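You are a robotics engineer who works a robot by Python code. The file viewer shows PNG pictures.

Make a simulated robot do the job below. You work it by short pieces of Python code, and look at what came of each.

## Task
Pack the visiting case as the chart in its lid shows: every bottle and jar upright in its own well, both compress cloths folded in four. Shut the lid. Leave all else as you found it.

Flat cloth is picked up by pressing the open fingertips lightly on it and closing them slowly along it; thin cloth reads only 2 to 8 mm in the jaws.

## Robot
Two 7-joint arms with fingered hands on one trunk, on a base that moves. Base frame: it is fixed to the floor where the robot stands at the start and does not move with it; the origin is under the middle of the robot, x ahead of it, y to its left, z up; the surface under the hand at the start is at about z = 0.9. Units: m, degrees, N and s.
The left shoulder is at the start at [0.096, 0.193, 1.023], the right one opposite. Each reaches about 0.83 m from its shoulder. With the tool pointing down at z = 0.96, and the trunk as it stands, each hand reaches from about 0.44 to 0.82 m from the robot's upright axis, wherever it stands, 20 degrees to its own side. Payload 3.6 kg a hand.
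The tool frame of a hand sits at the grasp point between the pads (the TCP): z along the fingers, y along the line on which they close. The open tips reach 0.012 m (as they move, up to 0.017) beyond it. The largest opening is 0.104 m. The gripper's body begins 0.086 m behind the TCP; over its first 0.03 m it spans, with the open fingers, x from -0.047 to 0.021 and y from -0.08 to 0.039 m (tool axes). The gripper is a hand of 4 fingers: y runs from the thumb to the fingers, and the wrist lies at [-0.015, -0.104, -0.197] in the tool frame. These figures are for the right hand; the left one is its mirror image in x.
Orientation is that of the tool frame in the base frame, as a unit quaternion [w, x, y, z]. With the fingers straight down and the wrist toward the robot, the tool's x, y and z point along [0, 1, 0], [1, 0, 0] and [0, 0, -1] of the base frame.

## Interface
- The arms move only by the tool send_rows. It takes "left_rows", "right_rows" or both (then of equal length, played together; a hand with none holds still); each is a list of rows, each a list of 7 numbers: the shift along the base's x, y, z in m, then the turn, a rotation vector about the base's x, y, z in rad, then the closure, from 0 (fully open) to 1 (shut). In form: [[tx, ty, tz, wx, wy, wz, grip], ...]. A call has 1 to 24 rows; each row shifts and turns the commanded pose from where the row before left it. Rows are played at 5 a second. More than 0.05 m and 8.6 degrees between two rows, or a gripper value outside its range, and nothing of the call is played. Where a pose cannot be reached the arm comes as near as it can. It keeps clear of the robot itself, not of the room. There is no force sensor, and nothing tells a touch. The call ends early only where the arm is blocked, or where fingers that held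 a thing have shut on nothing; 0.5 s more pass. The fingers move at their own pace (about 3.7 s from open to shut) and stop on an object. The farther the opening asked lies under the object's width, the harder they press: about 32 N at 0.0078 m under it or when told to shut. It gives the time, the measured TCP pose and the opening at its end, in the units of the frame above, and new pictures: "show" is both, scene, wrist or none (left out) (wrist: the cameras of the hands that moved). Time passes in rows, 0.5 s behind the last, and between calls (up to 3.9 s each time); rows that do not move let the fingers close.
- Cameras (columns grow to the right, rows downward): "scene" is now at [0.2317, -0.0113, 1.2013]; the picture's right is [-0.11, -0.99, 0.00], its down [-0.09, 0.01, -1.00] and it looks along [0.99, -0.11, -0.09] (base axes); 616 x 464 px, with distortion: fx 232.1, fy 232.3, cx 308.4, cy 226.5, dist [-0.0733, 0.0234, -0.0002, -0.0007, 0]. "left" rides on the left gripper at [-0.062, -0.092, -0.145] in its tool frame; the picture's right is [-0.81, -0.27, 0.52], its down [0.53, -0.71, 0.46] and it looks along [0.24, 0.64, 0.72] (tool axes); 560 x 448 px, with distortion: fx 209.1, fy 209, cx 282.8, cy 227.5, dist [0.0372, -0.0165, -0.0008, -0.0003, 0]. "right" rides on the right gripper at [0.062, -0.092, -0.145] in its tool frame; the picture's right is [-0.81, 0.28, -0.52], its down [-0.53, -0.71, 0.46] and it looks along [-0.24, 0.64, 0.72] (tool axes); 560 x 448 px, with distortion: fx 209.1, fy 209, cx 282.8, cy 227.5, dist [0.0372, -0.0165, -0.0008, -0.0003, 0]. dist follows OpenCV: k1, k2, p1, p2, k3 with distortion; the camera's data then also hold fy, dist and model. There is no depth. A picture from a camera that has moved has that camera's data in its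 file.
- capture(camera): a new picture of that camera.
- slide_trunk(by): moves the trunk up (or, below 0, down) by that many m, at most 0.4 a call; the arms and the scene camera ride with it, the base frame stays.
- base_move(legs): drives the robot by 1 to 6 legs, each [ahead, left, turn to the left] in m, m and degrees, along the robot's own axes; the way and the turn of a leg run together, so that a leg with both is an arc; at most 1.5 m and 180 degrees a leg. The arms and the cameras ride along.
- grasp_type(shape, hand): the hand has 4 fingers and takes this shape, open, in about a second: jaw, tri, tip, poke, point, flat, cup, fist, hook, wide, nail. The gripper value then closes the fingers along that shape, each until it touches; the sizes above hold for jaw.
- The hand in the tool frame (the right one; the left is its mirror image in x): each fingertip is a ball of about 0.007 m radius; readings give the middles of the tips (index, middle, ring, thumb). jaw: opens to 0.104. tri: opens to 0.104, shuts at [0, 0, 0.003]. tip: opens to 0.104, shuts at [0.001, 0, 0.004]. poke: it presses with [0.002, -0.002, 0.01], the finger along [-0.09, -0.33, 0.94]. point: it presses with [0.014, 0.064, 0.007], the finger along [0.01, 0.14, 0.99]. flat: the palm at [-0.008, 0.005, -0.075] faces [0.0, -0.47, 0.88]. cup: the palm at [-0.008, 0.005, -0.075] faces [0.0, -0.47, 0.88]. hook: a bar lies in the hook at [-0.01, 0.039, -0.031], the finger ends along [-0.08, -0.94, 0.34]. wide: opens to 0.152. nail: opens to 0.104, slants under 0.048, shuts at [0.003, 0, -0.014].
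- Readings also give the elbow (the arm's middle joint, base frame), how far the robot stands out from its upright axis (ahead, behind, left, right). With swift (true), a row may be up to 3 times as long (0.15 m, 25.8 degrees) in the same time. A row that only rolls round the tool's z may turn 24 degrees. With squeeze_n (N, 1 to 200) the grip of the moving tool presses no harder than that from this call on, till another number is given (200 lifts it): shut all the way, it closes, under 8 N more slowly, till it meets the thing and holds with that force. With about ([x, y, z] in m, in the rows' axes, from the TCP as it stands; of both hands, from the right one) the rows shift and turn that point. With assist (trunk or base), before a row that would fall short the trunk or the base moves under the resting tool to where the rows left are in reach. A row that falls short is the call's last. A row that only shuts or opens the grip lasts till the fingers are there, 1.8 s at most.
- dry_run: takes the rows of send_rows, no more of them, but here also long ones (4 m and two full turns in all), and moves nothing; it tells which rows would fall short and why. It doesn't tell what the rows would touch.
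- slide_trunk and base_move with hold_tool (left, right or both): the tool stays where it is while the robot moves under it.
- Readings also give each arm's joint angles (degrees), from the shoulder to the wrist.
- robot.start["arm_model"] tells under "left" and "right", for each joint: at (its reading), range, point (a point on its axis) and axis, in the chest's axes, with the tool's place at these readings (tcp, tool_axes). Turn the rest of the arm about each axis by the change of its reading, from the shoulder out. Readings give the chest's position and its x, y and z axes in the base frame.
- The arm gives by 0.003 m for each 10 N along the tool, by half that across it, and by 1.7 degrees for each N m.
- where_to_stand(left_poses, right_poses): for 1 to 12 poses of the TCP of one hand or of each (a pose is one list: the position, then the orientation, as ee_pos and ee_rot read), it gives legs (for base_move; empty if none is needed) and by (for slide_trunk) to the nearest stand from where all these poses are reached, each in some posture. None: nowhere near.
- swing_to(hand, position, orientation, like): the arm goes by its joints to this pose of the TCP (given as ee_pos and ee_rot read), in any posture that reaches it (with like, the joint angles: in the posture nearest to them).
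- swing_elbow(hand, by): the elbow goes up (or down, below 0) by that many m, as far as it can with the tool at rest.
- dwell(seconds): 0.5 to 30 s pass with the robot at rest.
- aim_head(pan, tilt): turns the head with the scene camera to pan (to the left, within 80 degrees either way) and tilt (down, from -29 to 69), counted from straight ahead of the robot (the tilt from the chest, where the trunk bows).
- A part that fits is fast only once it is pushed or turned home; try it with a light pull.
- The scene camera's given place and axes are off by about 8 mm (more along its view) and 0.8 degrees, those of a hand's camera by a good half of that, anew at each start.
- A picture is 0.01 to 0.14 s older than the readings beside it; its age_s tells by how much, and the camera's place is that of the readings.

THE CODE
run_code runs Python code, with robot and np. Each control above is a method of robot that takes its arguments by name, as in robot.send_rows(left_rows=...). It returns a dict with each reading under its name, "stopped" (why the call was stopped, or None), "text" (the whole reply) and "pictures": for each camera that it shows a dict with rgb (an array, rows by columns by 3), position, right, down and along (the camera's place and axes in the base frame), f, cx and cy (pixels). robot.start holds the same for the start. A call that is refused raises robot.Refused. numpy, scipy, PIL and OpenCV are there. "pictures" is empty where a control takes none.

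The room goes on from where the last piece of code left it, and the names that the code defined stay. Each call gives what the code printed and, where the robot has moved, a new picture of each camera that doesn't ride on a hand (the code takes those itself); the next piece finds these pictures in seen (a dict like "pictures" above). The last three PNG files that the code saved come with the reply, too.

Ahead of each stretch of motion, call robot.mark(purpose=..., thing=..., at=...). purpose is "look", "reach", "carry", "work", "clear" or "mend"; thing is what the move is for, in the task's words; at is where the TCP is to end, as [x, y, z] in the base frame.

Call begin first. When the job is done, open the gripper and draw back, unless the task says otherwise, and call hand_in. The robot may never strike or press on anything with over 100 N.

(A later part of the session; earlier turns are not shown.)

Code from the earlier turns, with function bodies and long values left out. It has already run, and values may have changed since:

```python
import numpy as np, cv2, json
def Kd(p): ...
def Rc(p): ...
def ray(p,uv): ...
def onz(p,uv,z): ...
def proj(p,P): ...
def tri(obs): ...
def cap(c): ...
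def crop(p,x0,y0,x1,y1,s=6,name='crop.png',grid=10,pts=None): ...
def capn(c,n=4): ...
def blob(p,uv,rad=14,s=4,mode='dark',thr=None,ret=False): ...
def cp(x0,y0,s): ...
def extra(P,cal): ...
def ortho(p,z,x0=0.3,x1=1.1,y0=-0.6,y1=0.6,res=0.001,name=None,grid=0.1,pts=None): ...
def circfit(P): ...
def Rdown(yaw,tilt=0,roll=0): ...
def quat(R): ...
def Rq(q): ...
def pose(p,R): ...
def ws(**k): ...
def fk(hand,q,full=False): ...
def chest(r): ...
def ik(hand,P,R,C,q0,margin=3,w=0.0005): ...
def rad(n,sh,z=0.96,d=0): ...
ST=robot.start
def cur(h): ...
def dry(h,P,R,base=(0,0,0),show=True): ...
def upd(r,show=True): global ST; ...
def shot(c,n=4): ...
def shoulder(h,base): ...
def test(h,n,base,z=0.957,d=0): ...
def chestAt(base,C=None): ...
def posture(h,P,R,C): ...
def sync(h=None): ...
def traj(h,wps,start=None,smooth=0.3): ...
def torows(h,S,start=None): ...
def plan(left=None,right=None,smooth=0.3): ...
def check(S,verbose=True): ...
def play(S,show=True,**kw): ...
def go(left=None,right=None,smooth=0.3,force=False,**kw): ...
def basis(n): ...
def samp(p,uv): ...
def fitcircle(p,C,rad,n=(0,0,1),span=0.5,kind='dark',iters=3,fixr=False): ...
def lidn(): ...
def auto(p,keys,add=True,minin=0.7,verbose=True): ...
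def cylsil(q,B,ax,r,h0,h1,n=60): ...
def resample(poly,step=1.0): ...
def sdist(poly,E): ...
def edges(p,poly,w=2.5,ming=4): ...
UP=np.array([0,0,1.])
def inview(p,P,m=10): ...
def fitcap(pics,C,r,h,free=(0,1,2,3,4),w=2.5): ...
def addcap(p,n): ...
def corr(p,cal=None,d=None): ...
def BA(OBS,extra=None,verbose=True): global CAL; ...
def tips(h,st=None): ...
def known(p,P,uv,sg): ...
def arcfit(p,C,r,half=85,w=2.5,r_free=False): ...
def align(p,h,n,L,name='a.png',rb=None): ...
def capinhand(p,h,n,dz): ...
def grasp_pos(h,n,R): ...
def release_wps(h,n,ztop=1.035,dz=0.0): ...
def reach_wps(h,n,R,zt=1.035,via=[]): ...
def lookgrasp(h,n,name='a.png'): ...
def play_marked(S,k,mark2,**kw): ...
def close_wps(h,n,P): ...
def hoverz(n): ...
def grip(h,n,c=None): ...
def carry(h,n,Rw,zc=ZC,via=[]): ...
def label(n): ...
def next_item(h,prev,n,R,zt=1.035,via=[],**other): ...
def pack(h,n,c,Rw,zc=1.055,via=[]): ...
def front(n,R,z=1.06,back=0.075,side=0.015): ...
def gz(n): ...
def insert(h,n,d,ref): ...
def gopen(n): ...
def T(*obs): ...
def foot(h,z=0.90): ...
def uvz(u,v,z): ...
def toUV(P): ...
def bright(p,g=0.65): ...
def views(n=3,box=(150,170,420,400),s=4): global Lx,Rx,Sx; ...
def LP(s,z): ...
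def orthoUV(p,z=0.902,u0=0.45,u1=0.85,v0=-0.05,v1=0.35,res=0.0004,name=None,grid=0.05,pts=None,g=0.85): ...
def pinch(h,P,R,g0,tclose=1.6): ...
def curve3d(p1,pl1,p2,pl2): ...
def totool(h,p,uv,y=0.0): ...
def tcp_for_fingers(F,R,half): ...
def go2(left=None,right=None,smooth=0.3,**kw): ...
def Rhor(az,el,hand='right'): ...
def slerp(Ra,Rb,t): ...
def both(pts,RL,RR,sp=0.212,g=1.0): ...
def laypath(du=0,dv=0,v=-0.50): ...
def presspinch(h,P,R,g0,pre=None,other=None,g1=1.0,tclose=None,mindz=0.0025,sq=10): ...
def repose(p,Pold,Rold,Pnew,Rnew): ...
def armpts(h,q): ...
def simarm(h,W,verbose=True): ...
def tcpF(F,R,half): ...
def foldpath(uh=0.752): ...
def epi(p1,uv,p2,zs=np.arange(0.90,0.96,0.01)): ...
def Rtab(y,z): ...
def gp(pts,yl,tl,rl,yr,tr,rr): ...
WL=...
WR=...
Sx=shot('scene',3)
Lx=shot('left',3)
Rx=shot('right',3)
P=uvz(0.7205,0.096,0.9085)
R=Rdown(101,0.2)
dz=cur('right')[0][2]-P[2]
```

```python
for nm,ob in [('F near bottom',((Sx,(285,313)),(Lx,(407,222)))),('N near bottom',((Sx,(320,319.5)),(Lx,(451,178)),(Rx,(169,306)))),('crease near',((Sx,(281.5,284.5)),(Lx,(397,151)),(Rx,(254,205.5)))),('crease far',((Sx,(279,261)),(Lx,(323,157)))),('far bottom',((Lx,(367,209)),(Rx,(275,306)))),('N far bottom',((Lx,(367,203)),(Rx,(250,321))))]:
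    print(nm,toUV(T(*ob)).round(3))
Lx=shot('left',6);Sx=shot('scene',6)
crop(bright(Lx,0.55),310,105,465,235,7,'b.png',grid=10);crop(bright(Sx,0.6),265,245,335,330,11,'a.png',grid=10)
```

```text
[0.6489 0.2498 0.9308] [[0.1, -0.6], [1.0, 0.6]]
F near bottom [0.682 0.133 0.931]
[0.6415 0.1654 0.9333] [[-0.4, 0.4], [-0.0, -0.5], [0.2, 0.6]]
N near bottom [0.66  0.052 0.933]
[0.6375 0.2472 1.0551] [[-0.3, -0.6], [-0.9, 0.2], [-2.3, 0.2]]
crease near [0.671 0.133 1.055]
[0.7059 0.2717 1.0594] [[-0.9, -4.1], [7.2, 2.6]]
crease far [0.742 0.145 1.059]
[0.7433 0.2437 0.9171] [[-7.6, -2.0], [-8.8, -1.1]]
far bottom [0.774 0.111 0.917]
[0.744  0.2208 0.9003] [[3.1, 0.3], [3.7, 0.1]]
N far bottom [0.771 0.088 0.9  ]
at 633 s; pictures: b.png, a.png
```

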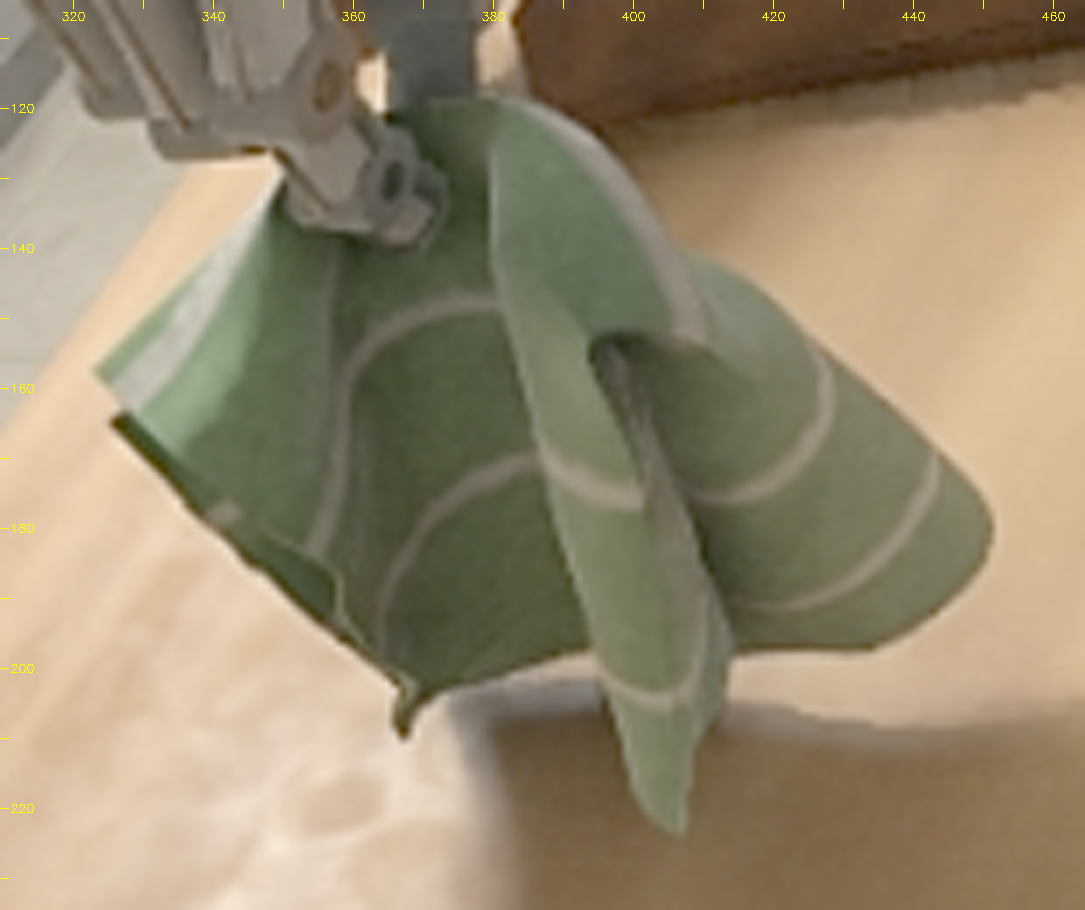

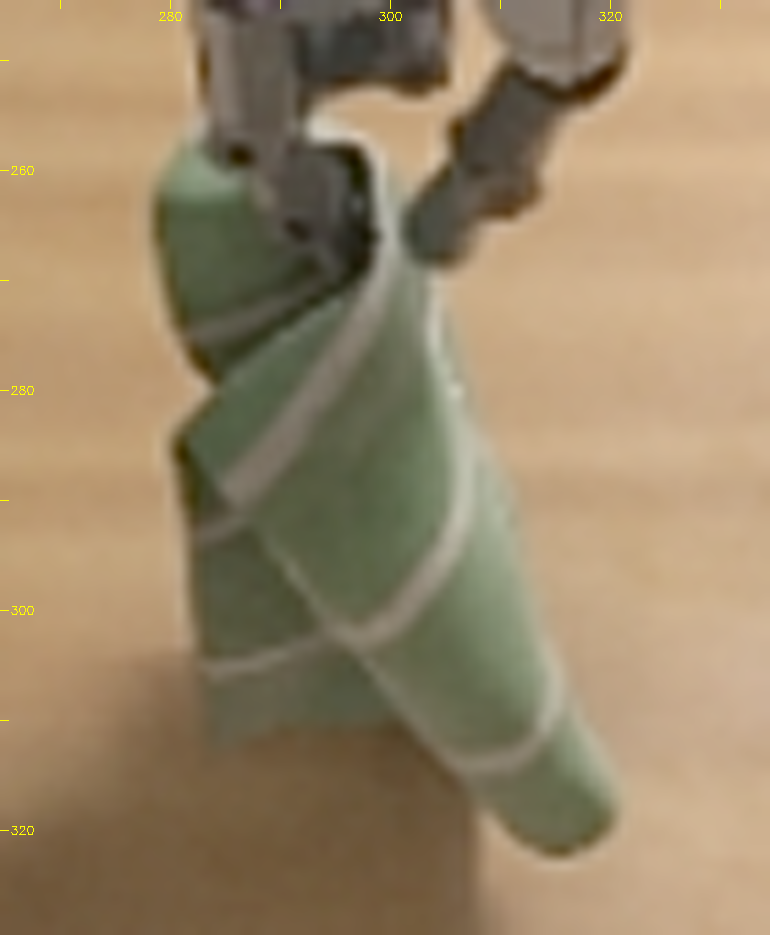

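```python
go2(right=[(uvz(0.69,0.045,1.085),Rdown(92,16),1.0,0.07),(uvz(0.66,-0.01,1.10),Rdown(82,30),1.0,0.07)])
Sx=shot('scene',3);Lx=shot('left',3);Rx=shot('right',3)
for p,n,h,s in((Sx,'a.png',55,9),(Lx,'b.png',75,6),(Rx,'c.png',120,4)):
    c=proj(corr(p),(cur('right')[0]-UP*0.05)[None])[0].astype(int)
    crop(bright(p,0.65),max(c[0]-h,0),max(c[1]-h,0),c[0]+h,c[1]+h,s,n,grid=10)
```

```text
t=635.5 right at [0.6519 0.1037 1.1002] err [ 0.2 -1.1  0.2] rot [-0.1  0.   0. ] open 0.0119 q [82.1, 69.3, -82.6, 116.8, 131.2, -29.0, -58.4] elb [0.463, -0.311, 1.256]
at 636 s; pictures: scene, a.png, b.png, c.png
```

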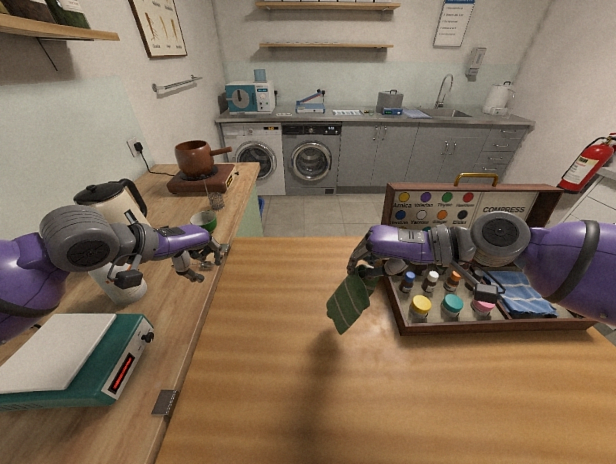

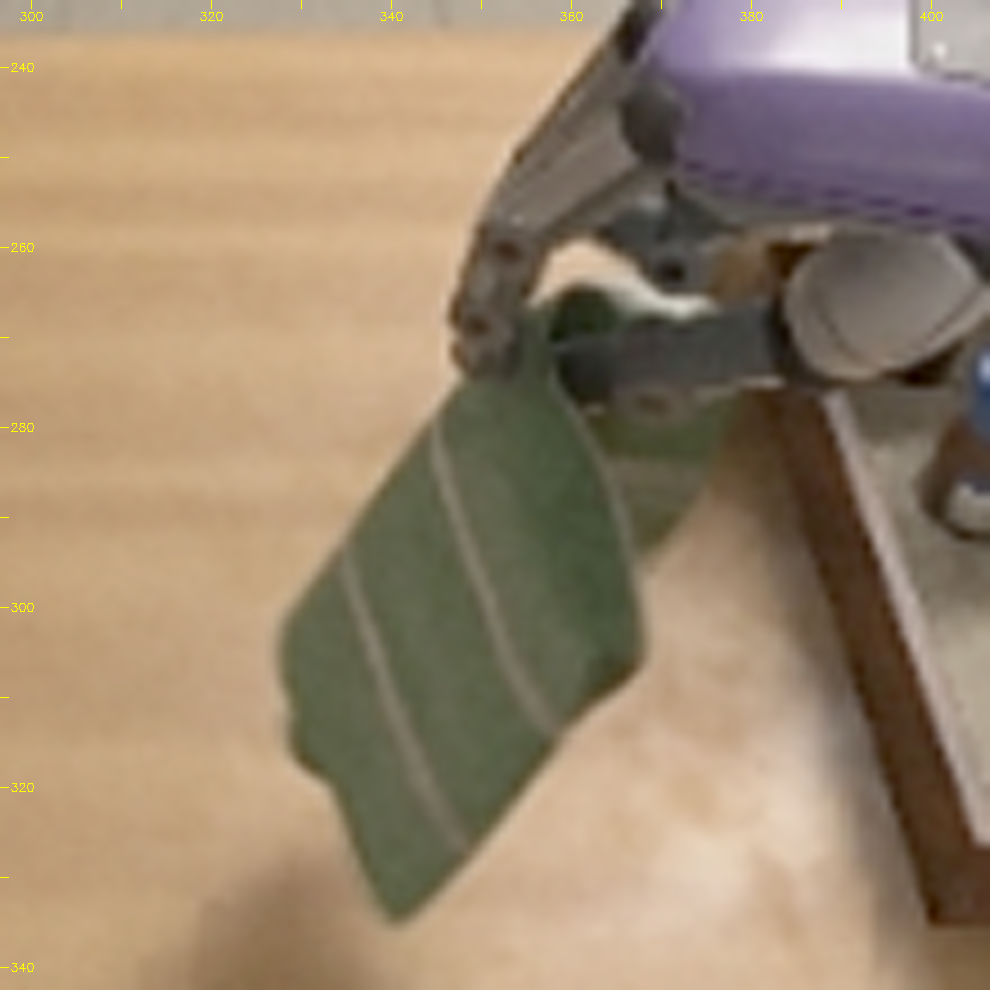

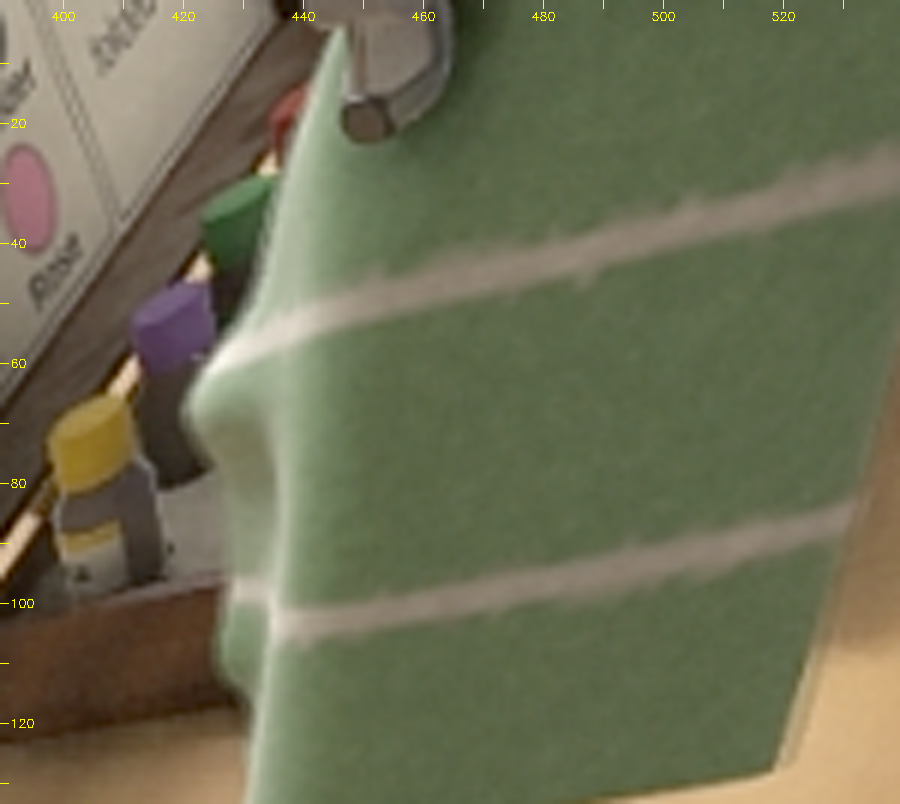

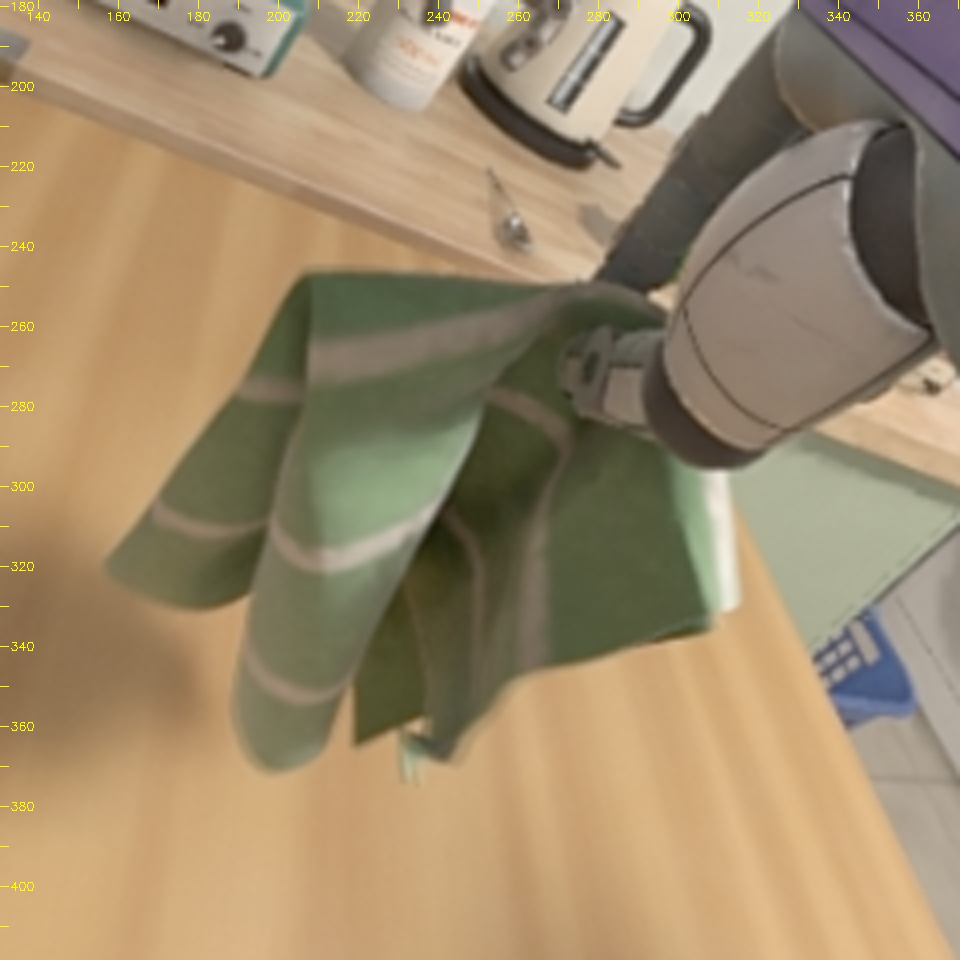

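```python
W=[(uvz(0.605,-0.22,1.105),Rdown(48,16),1.0,0.14),(uvz(0.59,-0.44,1.095),Rdown(16,6),1.0,0.14),(uvz(0.585,-0.503,1.065),Rdown(8,3),1.0,0.07)]
robot.mark(purpose='carry',thing='green compress cloth',at=uvz(0.776,-0.503,0.945).tolist())
go2(right=W)
Sx=shot('scene',3);Lx=shot('left',3);Rx=shot('right',3)
crop(bright(Sx,0.65),500,270,616,400,8,'a.png');crop(bright(Rx,0.65),130,180,390,420,4,'c.png')
```

```text
t=641.6 right at [ 0.6636 -0.3951  1.0649] err [ 0.1 -1.3 -0.1] rot [ 0. -0. -0.] open 0.0116 q [80.5, 108.1, -84.0, 92.5, 110.8, -37.7, -22.6] elb [0.277, -0.368, 1.324]
at 642 s; pictures: scene, a.png, c.png
```

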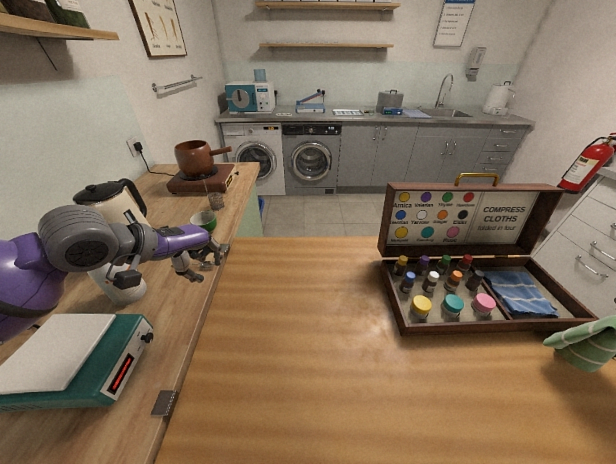

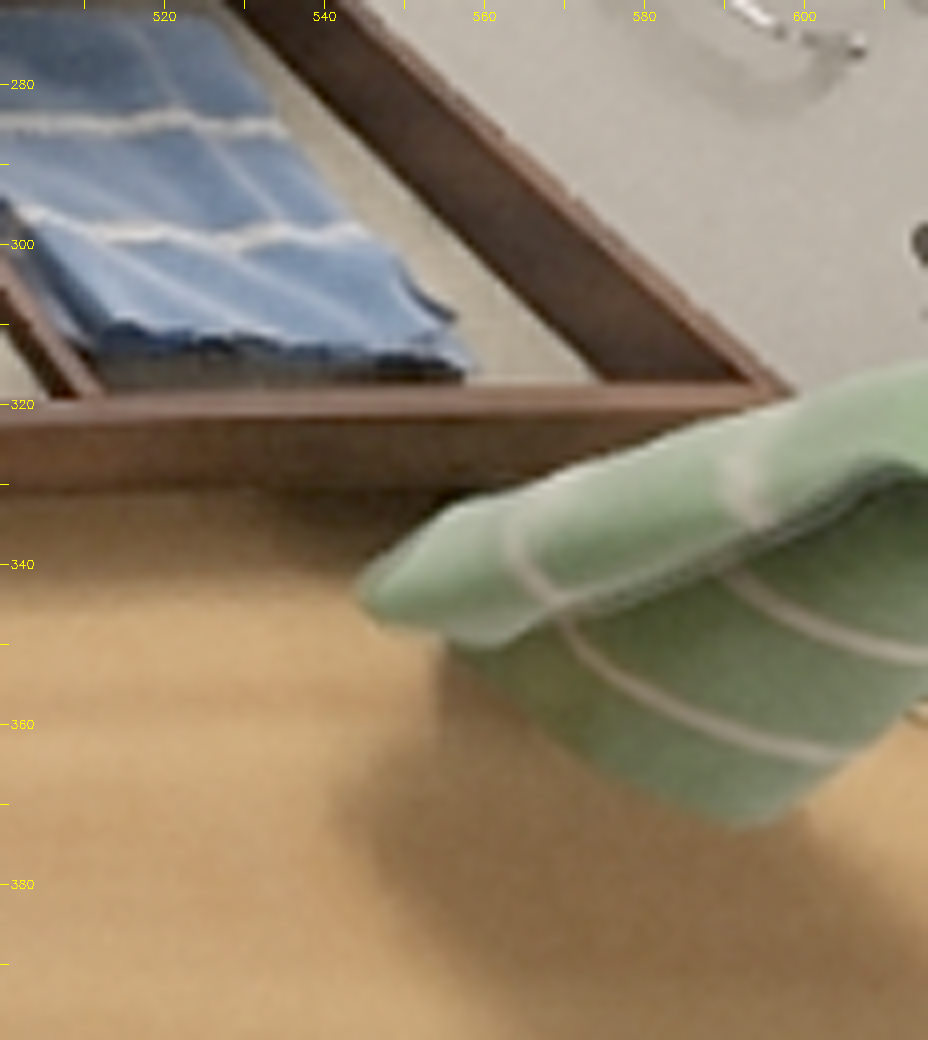

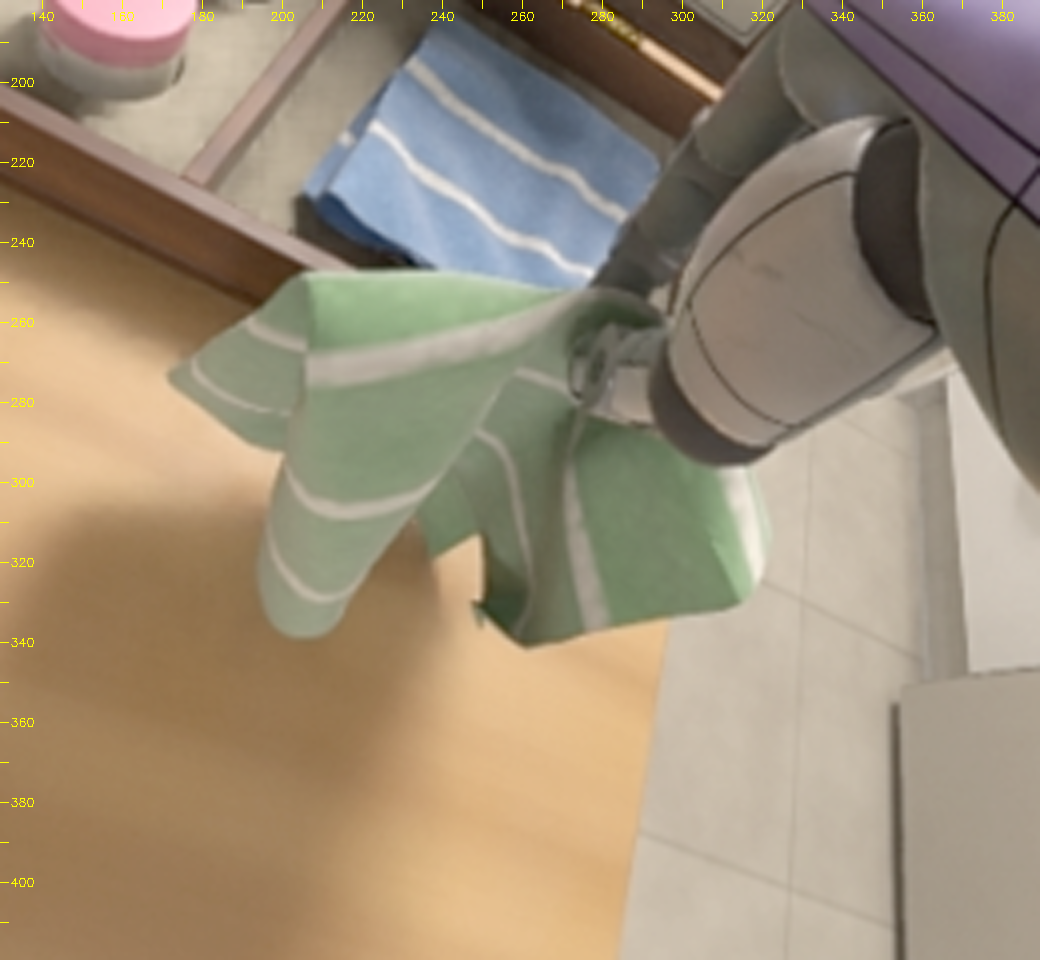

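```python
v0=-0.503
W=[(uvz(0.598,v0,1.05),Rdown(7,-4),1.0,0.05),(uvz(0.645,v0,1.028),Rdown(6,-12),1.0,0.05),(uvz(0.70,v0,0.992),Rdown(5,-14),1.0,0.05)]
go2(right=W)
Sx=shot('scene',3);Lx=shot('left',3);Rx=shot('right',3)
crop(bright(Sx,0.7),480,250,616,370,7,'a.png');crop(bright(Rx,0.7),100,180,390,448,3,'c.png');crop(bright(Lx,0.7),370,0,520,100,6,'b.png')
```

```text
t=645.6 right at [ 0.7773 -0.3746  0.9926] err [ 0.6 -0.8  0.6] rot [0.  0.1 0.1] open 0.0116 q [78.0, 72.3, -73.7, 54.0, 94.5, -58.9, -16.5] elb [0.45, -0.321, 1.256]
at 646 s; pictures: scene, a.png, c.png, b.png
```

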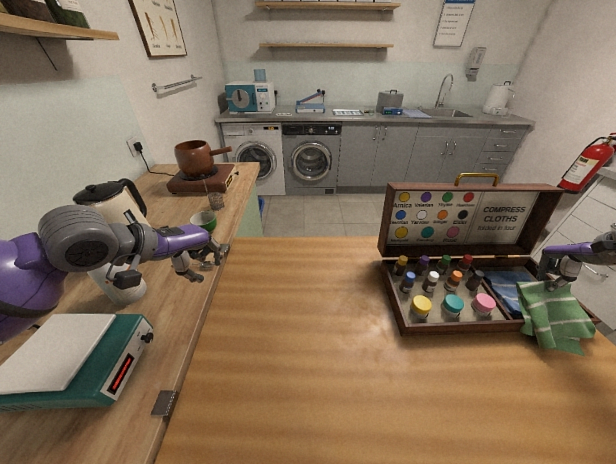

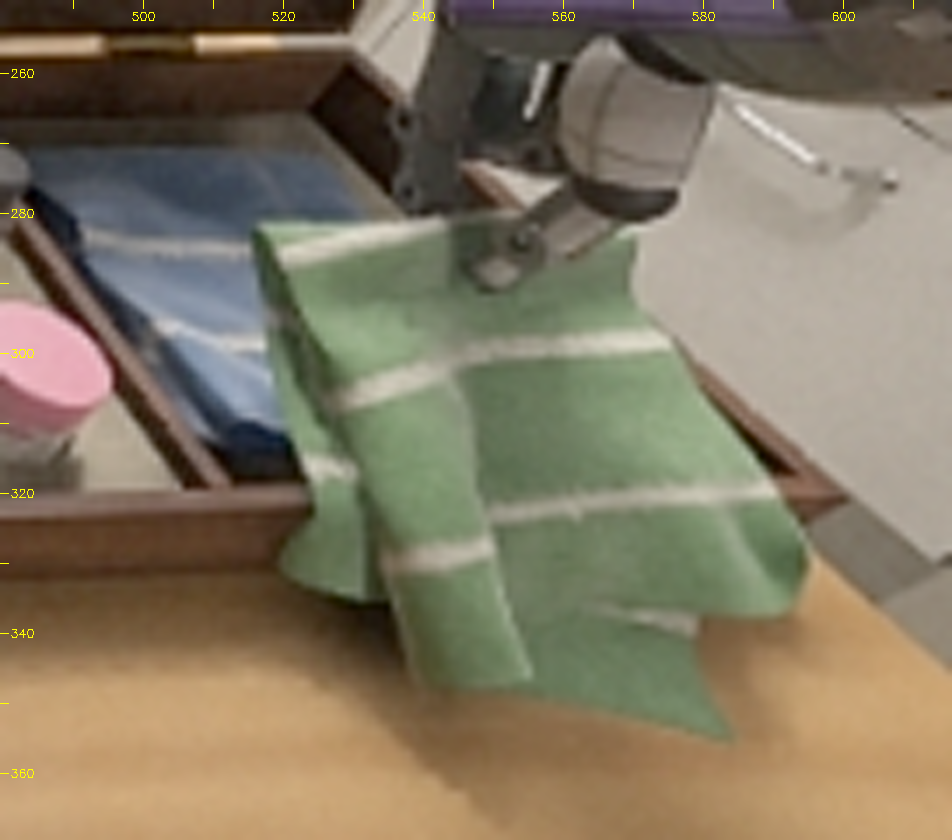

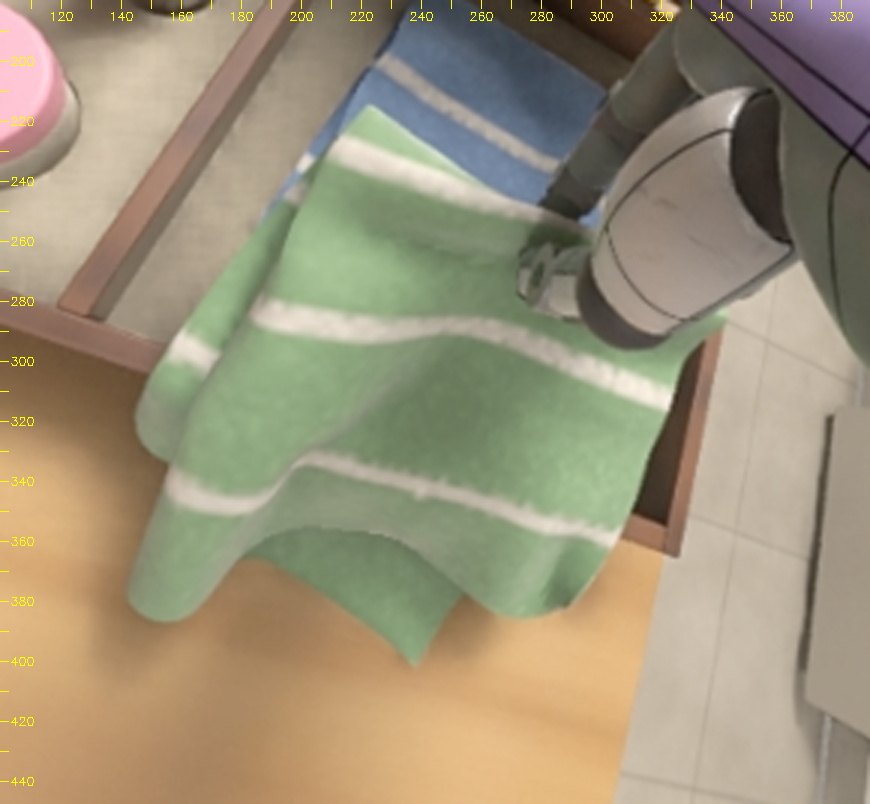

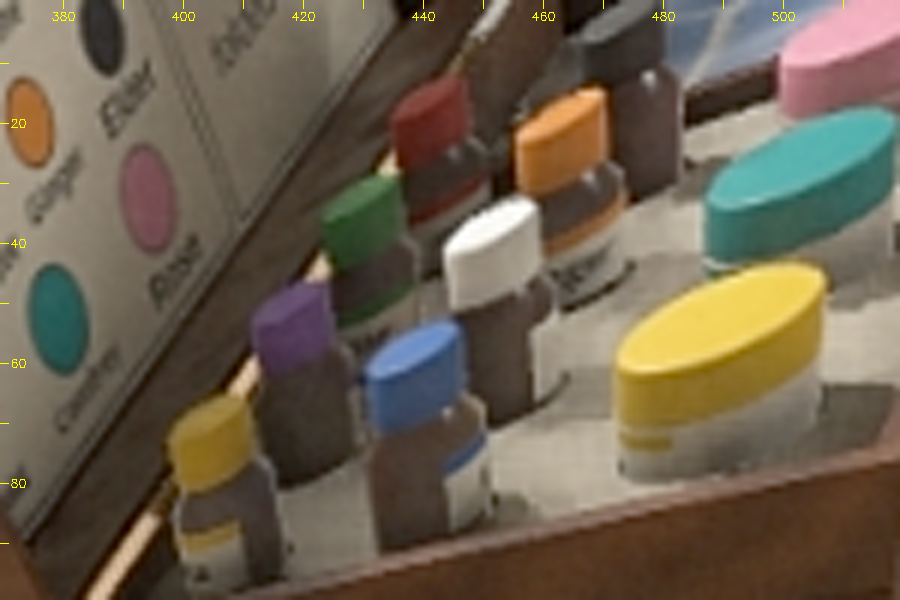

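```python
W=[(uvz(0.745,v0,0.972),Rdown(3,-8),1.0,0.04)]
go2(right=W)
Sx=shot('scene',3);Rx=shot('right',3)
crop(bright(Sx,0.7),480,250,616,370,7,'a.png');crop(bright(Rx,0.7),80,180,370,448,3,'c.png');orthoUV(Rx,0.945,0.58,0.86,-0.65,-0.37,0.0004,'b.png')
```

```text
t=647.9 right at [ 0.8215 -0.3673  0.9723] err [ 0.5 -1.3  0.3] rot [ 0.1  0.  -0. ] open 0.0116 q [77.5, 65.1, -75.2, 44.0, 97.7, -50.5, -19.5] elb [0.477, -0.298, 1.242]
at 648 s; pictures: scene, a.png, c.png, b.png
```

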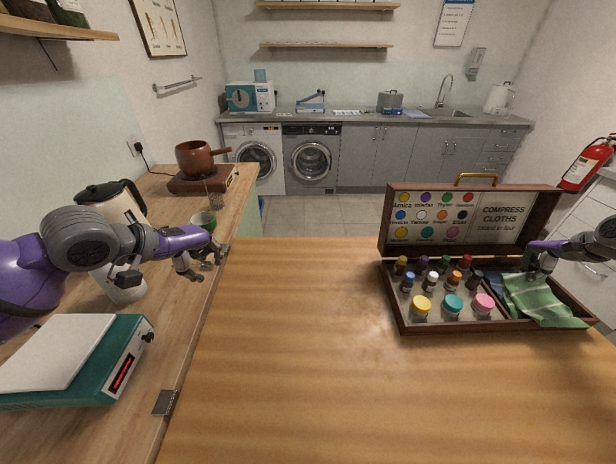

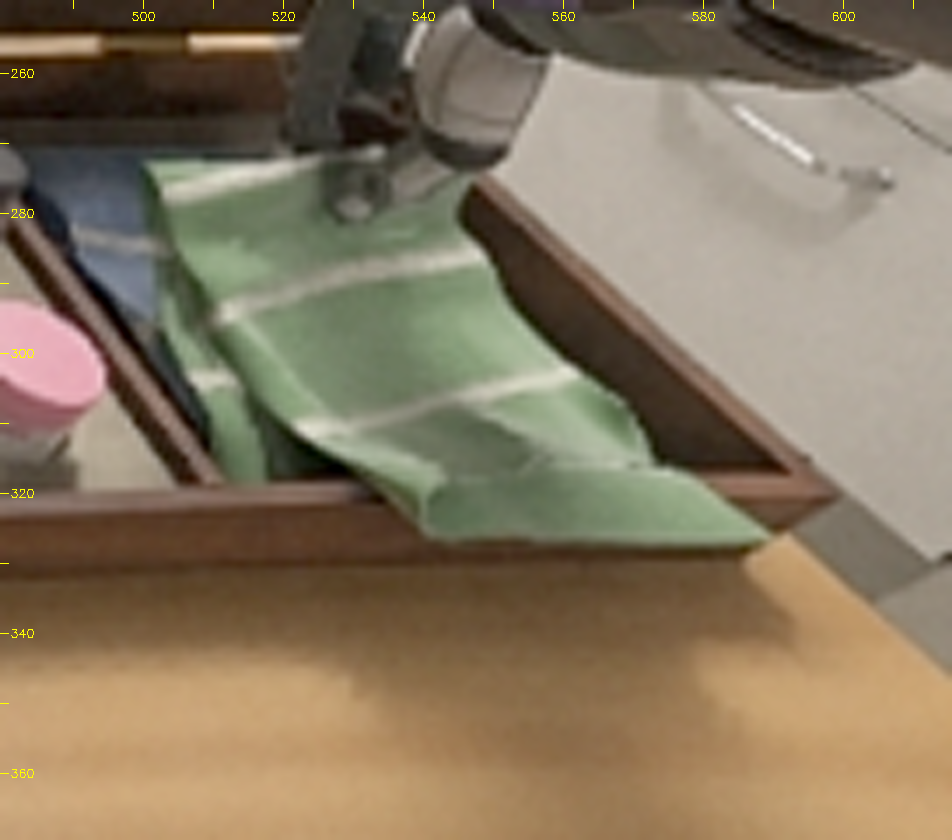

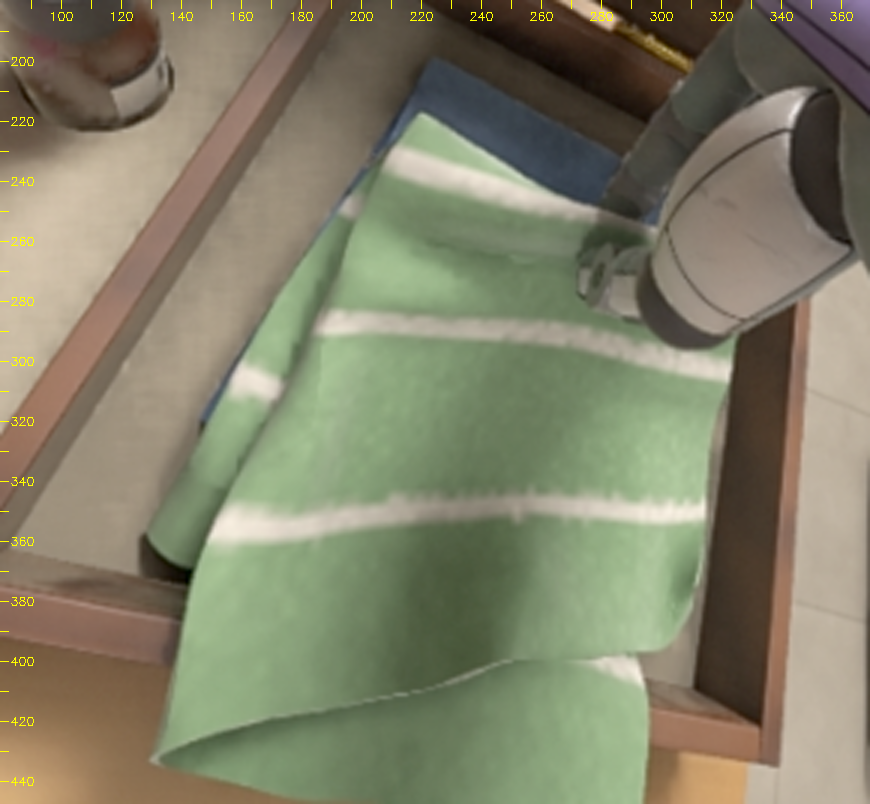

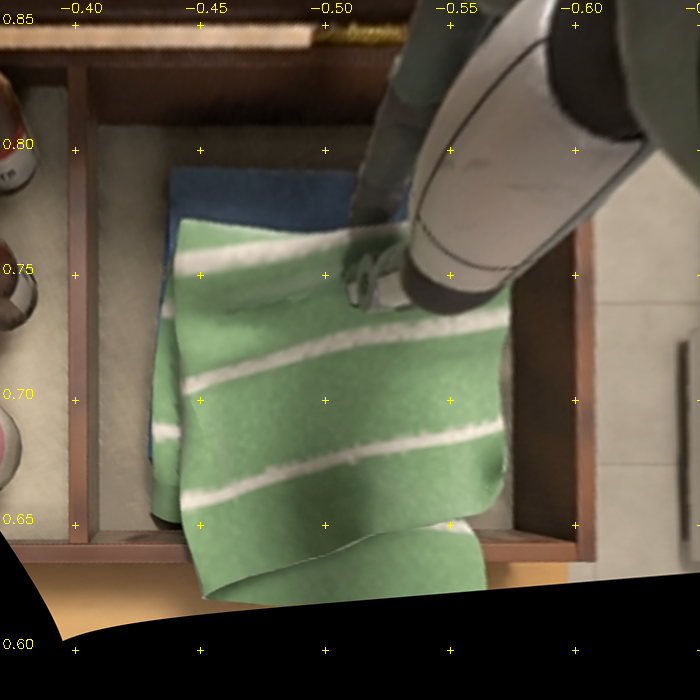

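```python
Sx=shot('scene',8);Rx=shot('right',8)
for nm,a,b in [('N left corner',(540,323),(131,433)),('L1 s1 left',(523.5,311),(150,356)),('L1 s2 left',(511,294.5),(185,287)),('L1 s3 left',(503,277.5),(209,232)),('crease left',(500,273),(220,218)),('L1 s2 right',(548.5,286),(323,303)),('L1 s1 right',(561,303),(315,350)),('L1 corner',(572,315.5),(302,394)),('F s1 left',(507,303.5),(157,305))]:
    print(nm,toUV(T((Sx,a),(Rx,b))).round(3))
print('L2 s1 right',[toUV(onz(corr(Rx),(293,402),z)).round(3) for z in (0.93,0.94,0.945)],'L2 corner',[toUV(onz(corr(Sx),(589,327),z)).round(3) for z in (0.935,0.945,0.955)])
crop(bright(Sx,0.6),495,262,600,340,10,'a.png');crop(bright(Rx,0.7),230,270,360,448,6,'c.png')
```

```text
[ 0.6928 -0.3351  0.9544] [[0.2, 0.1], [-0.1, -0.6]]
N left corner [ 0.624 -0.45   0.954]
[ 0.7254 -0.3206  0.9477] [[0.1, 0.0], [-0.0, -0.3]]
L1 s1 left [ 0.659 -0.442  0.948]
[ 0.7704 -0.3129  0.9496] [[0.1, 0.1], [-0.0, -0.5]]
L1 s2 left [ 0.704 -0.442  0.95 ]
[ 0.8105 -0.3029  0.9667] [[0.1, 0.1], [0.1, -0.5]]
L1 s3 left [ 0.746 -0.439  0.967]
[ 0.8266 -0.303   0.966 ] [[0.1, 0.2], [0.1, -0.6]]
crease left [ 0.761 -0.442  0.966]
[ 0.8247 -0.4412  0.9396] [[-0.2, -0.1], [0.2, 0.4]]
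L1 s2 right [ 0.736 -0.578  0.94 ]
[ 0.7838 -0.4572  0.9241] [[0.4, 0.1], [-0.5, -0.7]]
L1 s1 right [ 0.692 -0.586  0.924]
[ 0.7452 -0.4531  0.9286] [[0.3, 0.0], [-0.4, -0.5]]
L1 corner [ 0.655 -0.576  0.929]
[ 0.7531 -0.3039  0.9331] [[0.3, 0.2], [-0.0, -1.2]]
F s1 left [ 0.689 -0.43   0.933]
L2 s1 right [array([ 0.648, -0.567,  0.93 ]), array([ 0.65, -0.56,  0.94]), array([ 0.65 , -0.557,  0.945])] L2 corner [array([ 0.623, -0.578,  0.935]), array([ 0.618, -0.565,  0.945]), array([ 0.613, -0.552,  0.955])]
at 648 s; pictures: a.png, c.png
```

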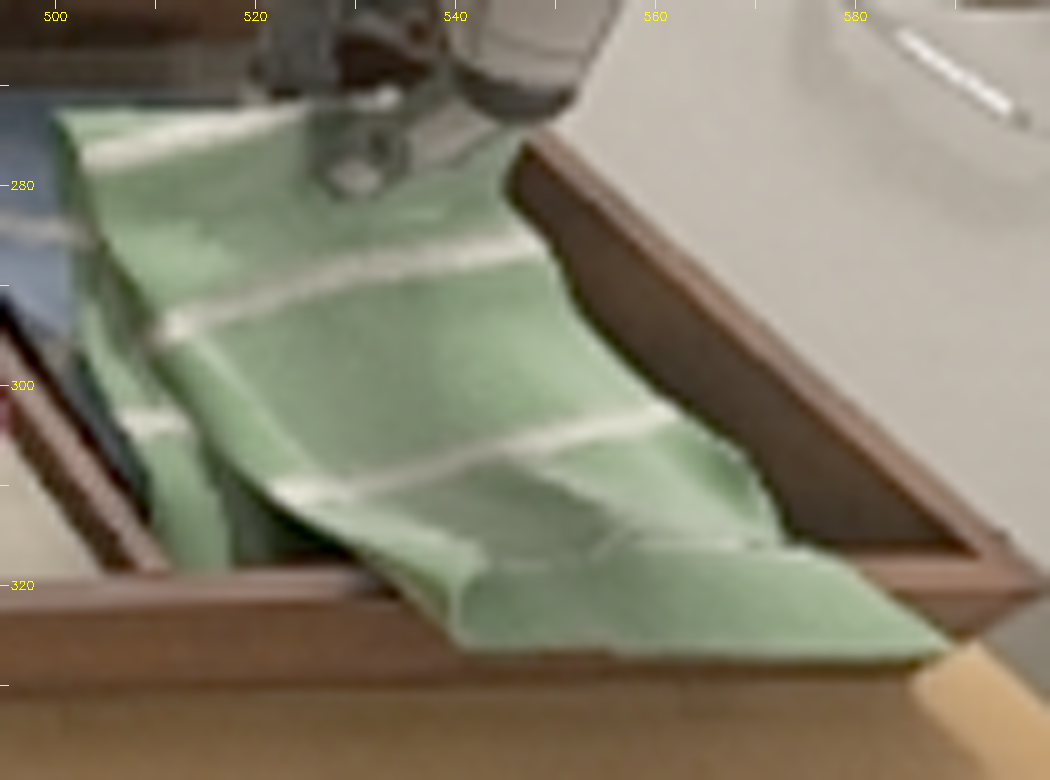

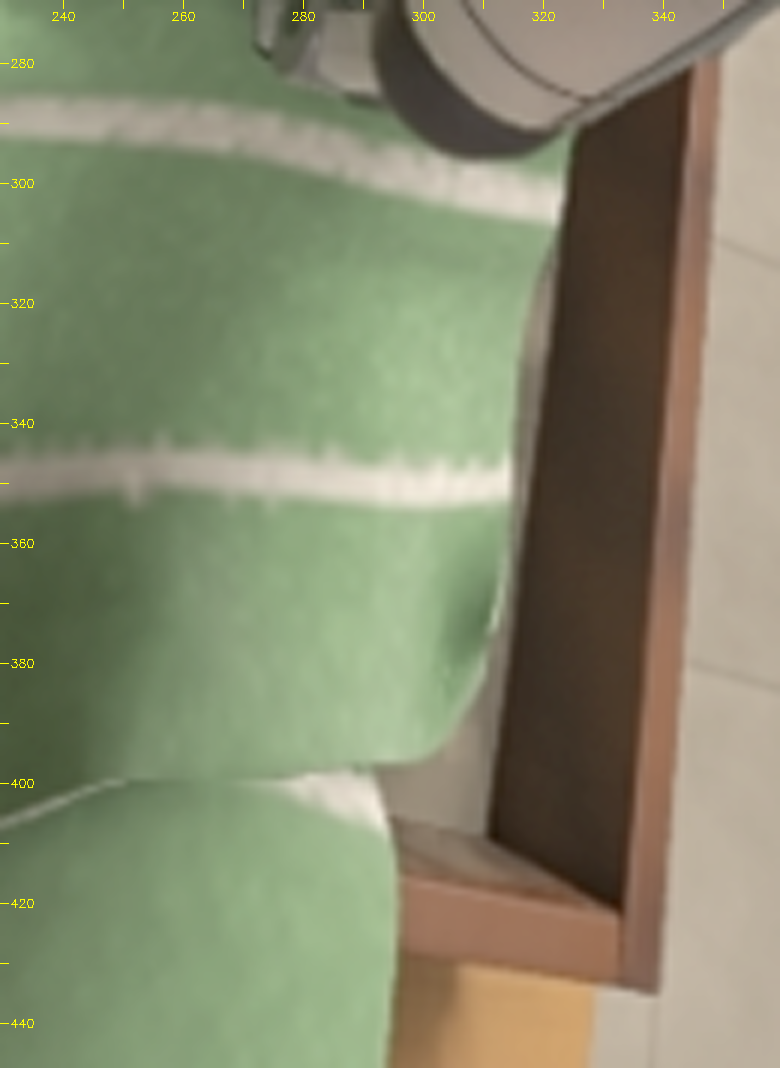

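```python
for tl in (-6,-4,-2,0,2,4):
    fin=[(uvz(0.768,v0,0.960),Rdown(-3,-6),1.0,0.035),(uvz(0.787,v0,0.947),Rdown(-9,tl),1.0,0.03)]
    if check(plan(right=fin),False): break
print(tl)
go2(right=fin)
Sx=shot('scene',5);Rx=shot('right',5)
crop(bright(Sx,0.7),470,245,606,345,7,'a.png');crop(bright(Rx,0.7),80,180,370,448,3,'c.png');orthoUV(Rx,0.922,0.6,0.86,-0.65,-0.37,0.0004,'b.png')
```

```text
-6
t=650.5 right at [ 0.8624 -0.3593  0.9478] err [ 0.  -0.6  0.8] rot [ 0.1  0.1 -0.2] open 0.0116 q [78.6, 53.2, -75.7, 27.7, 93.0, -45.9, -10.6] elb [0.519, -0.252, 1.224]
at 651 s; pictures: scene, a.png, c.png, b.png
```

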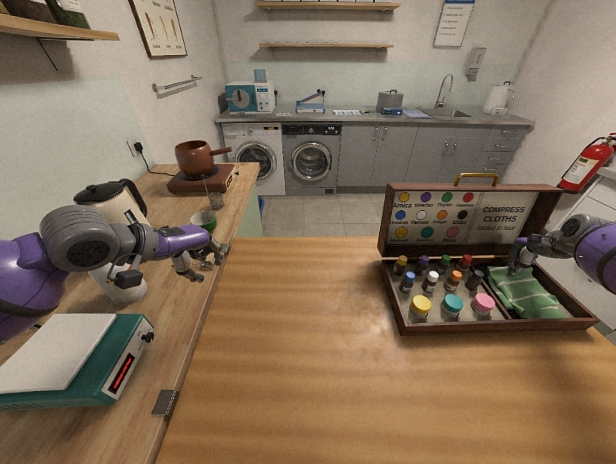

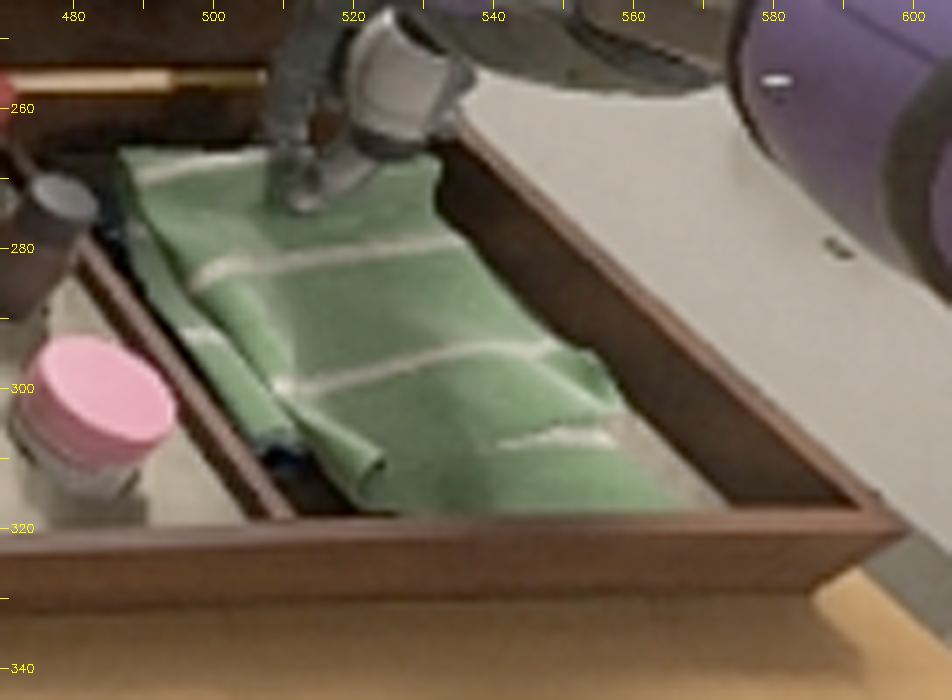

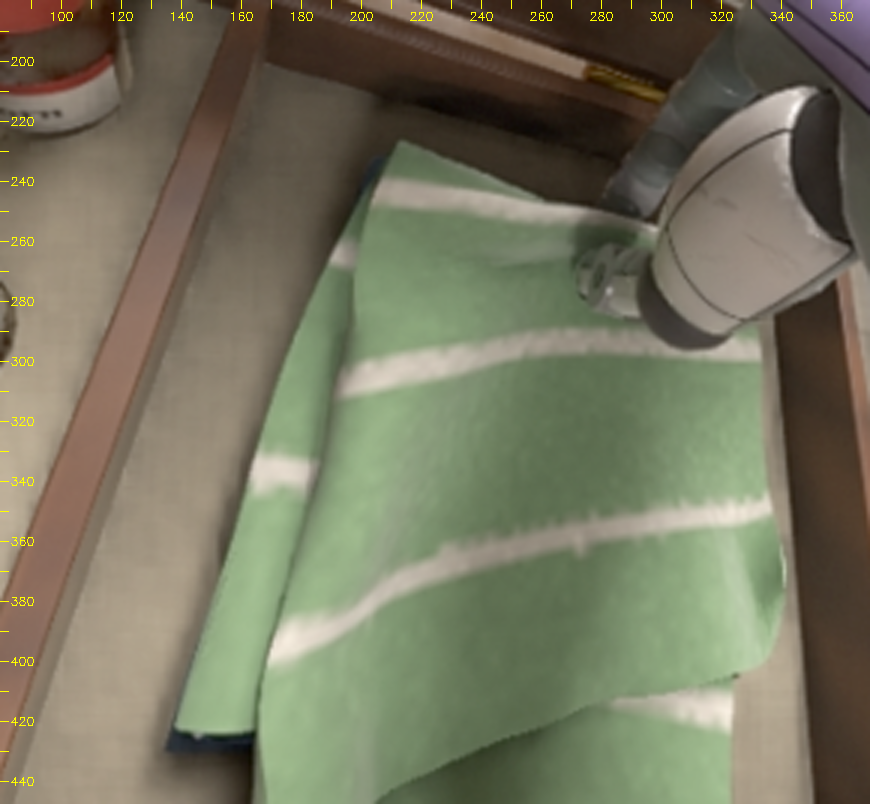

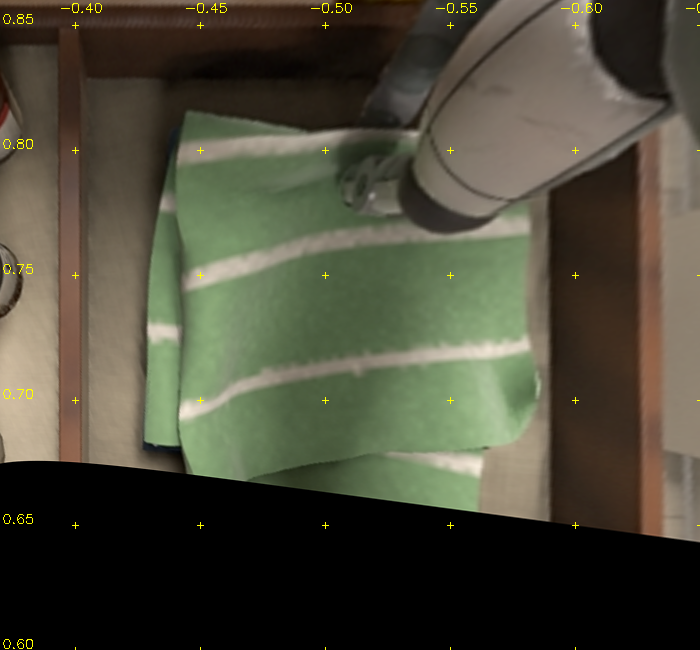

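```python
W=[(uvz(0.755,v0,0.985),Rdown(-3,-4),1.0,0.06),(uvz(0.71,v0,1.04),Rdown(3,0),1.0,0.08),(uvz(0.685,-0.48,1.125),Rdown(8,3),1.0,0.10),(uvz(0.65,-0.25,1.15),Rdown(10,3),1.0,0.18),(uvz(0.625,0.02,1.10),Rdown(10,0),1.0,0.18),(uvz(0.63,0.11,1.06),Rdown(10,-4),1.0,0.10)]
lay=[(uvz(0.665,0.12,1.025),Rdown(10,-8),1.0,0.07),(uvz(0.72,0.12,0.99),Rdown(10,-10),1.0,0.08),(uvz(0.765,0.12,0.955),Rdown(10,-12),1.0,0.07),(uvz(0.80,0.12,0.93),Rdown(10,-14),1.0,0.05)]
print(check(plan(right=W+lay)))
robot.mark(purpose='mend',thing='green compress cloth',at=lay[-1][0].tolist())
go2(right=W)
Sx=shot('scene',3);Lx=shot('left',3);Rx=shot('right',3)
crop(bright(Sx,0.7),230,220,616,400,3,'a.png',grid=20);crop(bright(Rx,0.65),130,180,390,420,4,'c.png');crop(bright(Lx,0.65),360,40,560,300,4,'b.png')
```

```text
True
t=658.3 right at [0.6015 0.2179 1.0595] err [ 0.2  0.2 -0.5] rot [ 0.3 -0.2 -0.1] open 0.0116 q [87.8, 21.4, -84.2, 123.7, 46.6, -102.1, 95.4] elb [0.59, -0.091, 1.23]
at 659 s; pictures: scene, a.png, c.png, b.png
```

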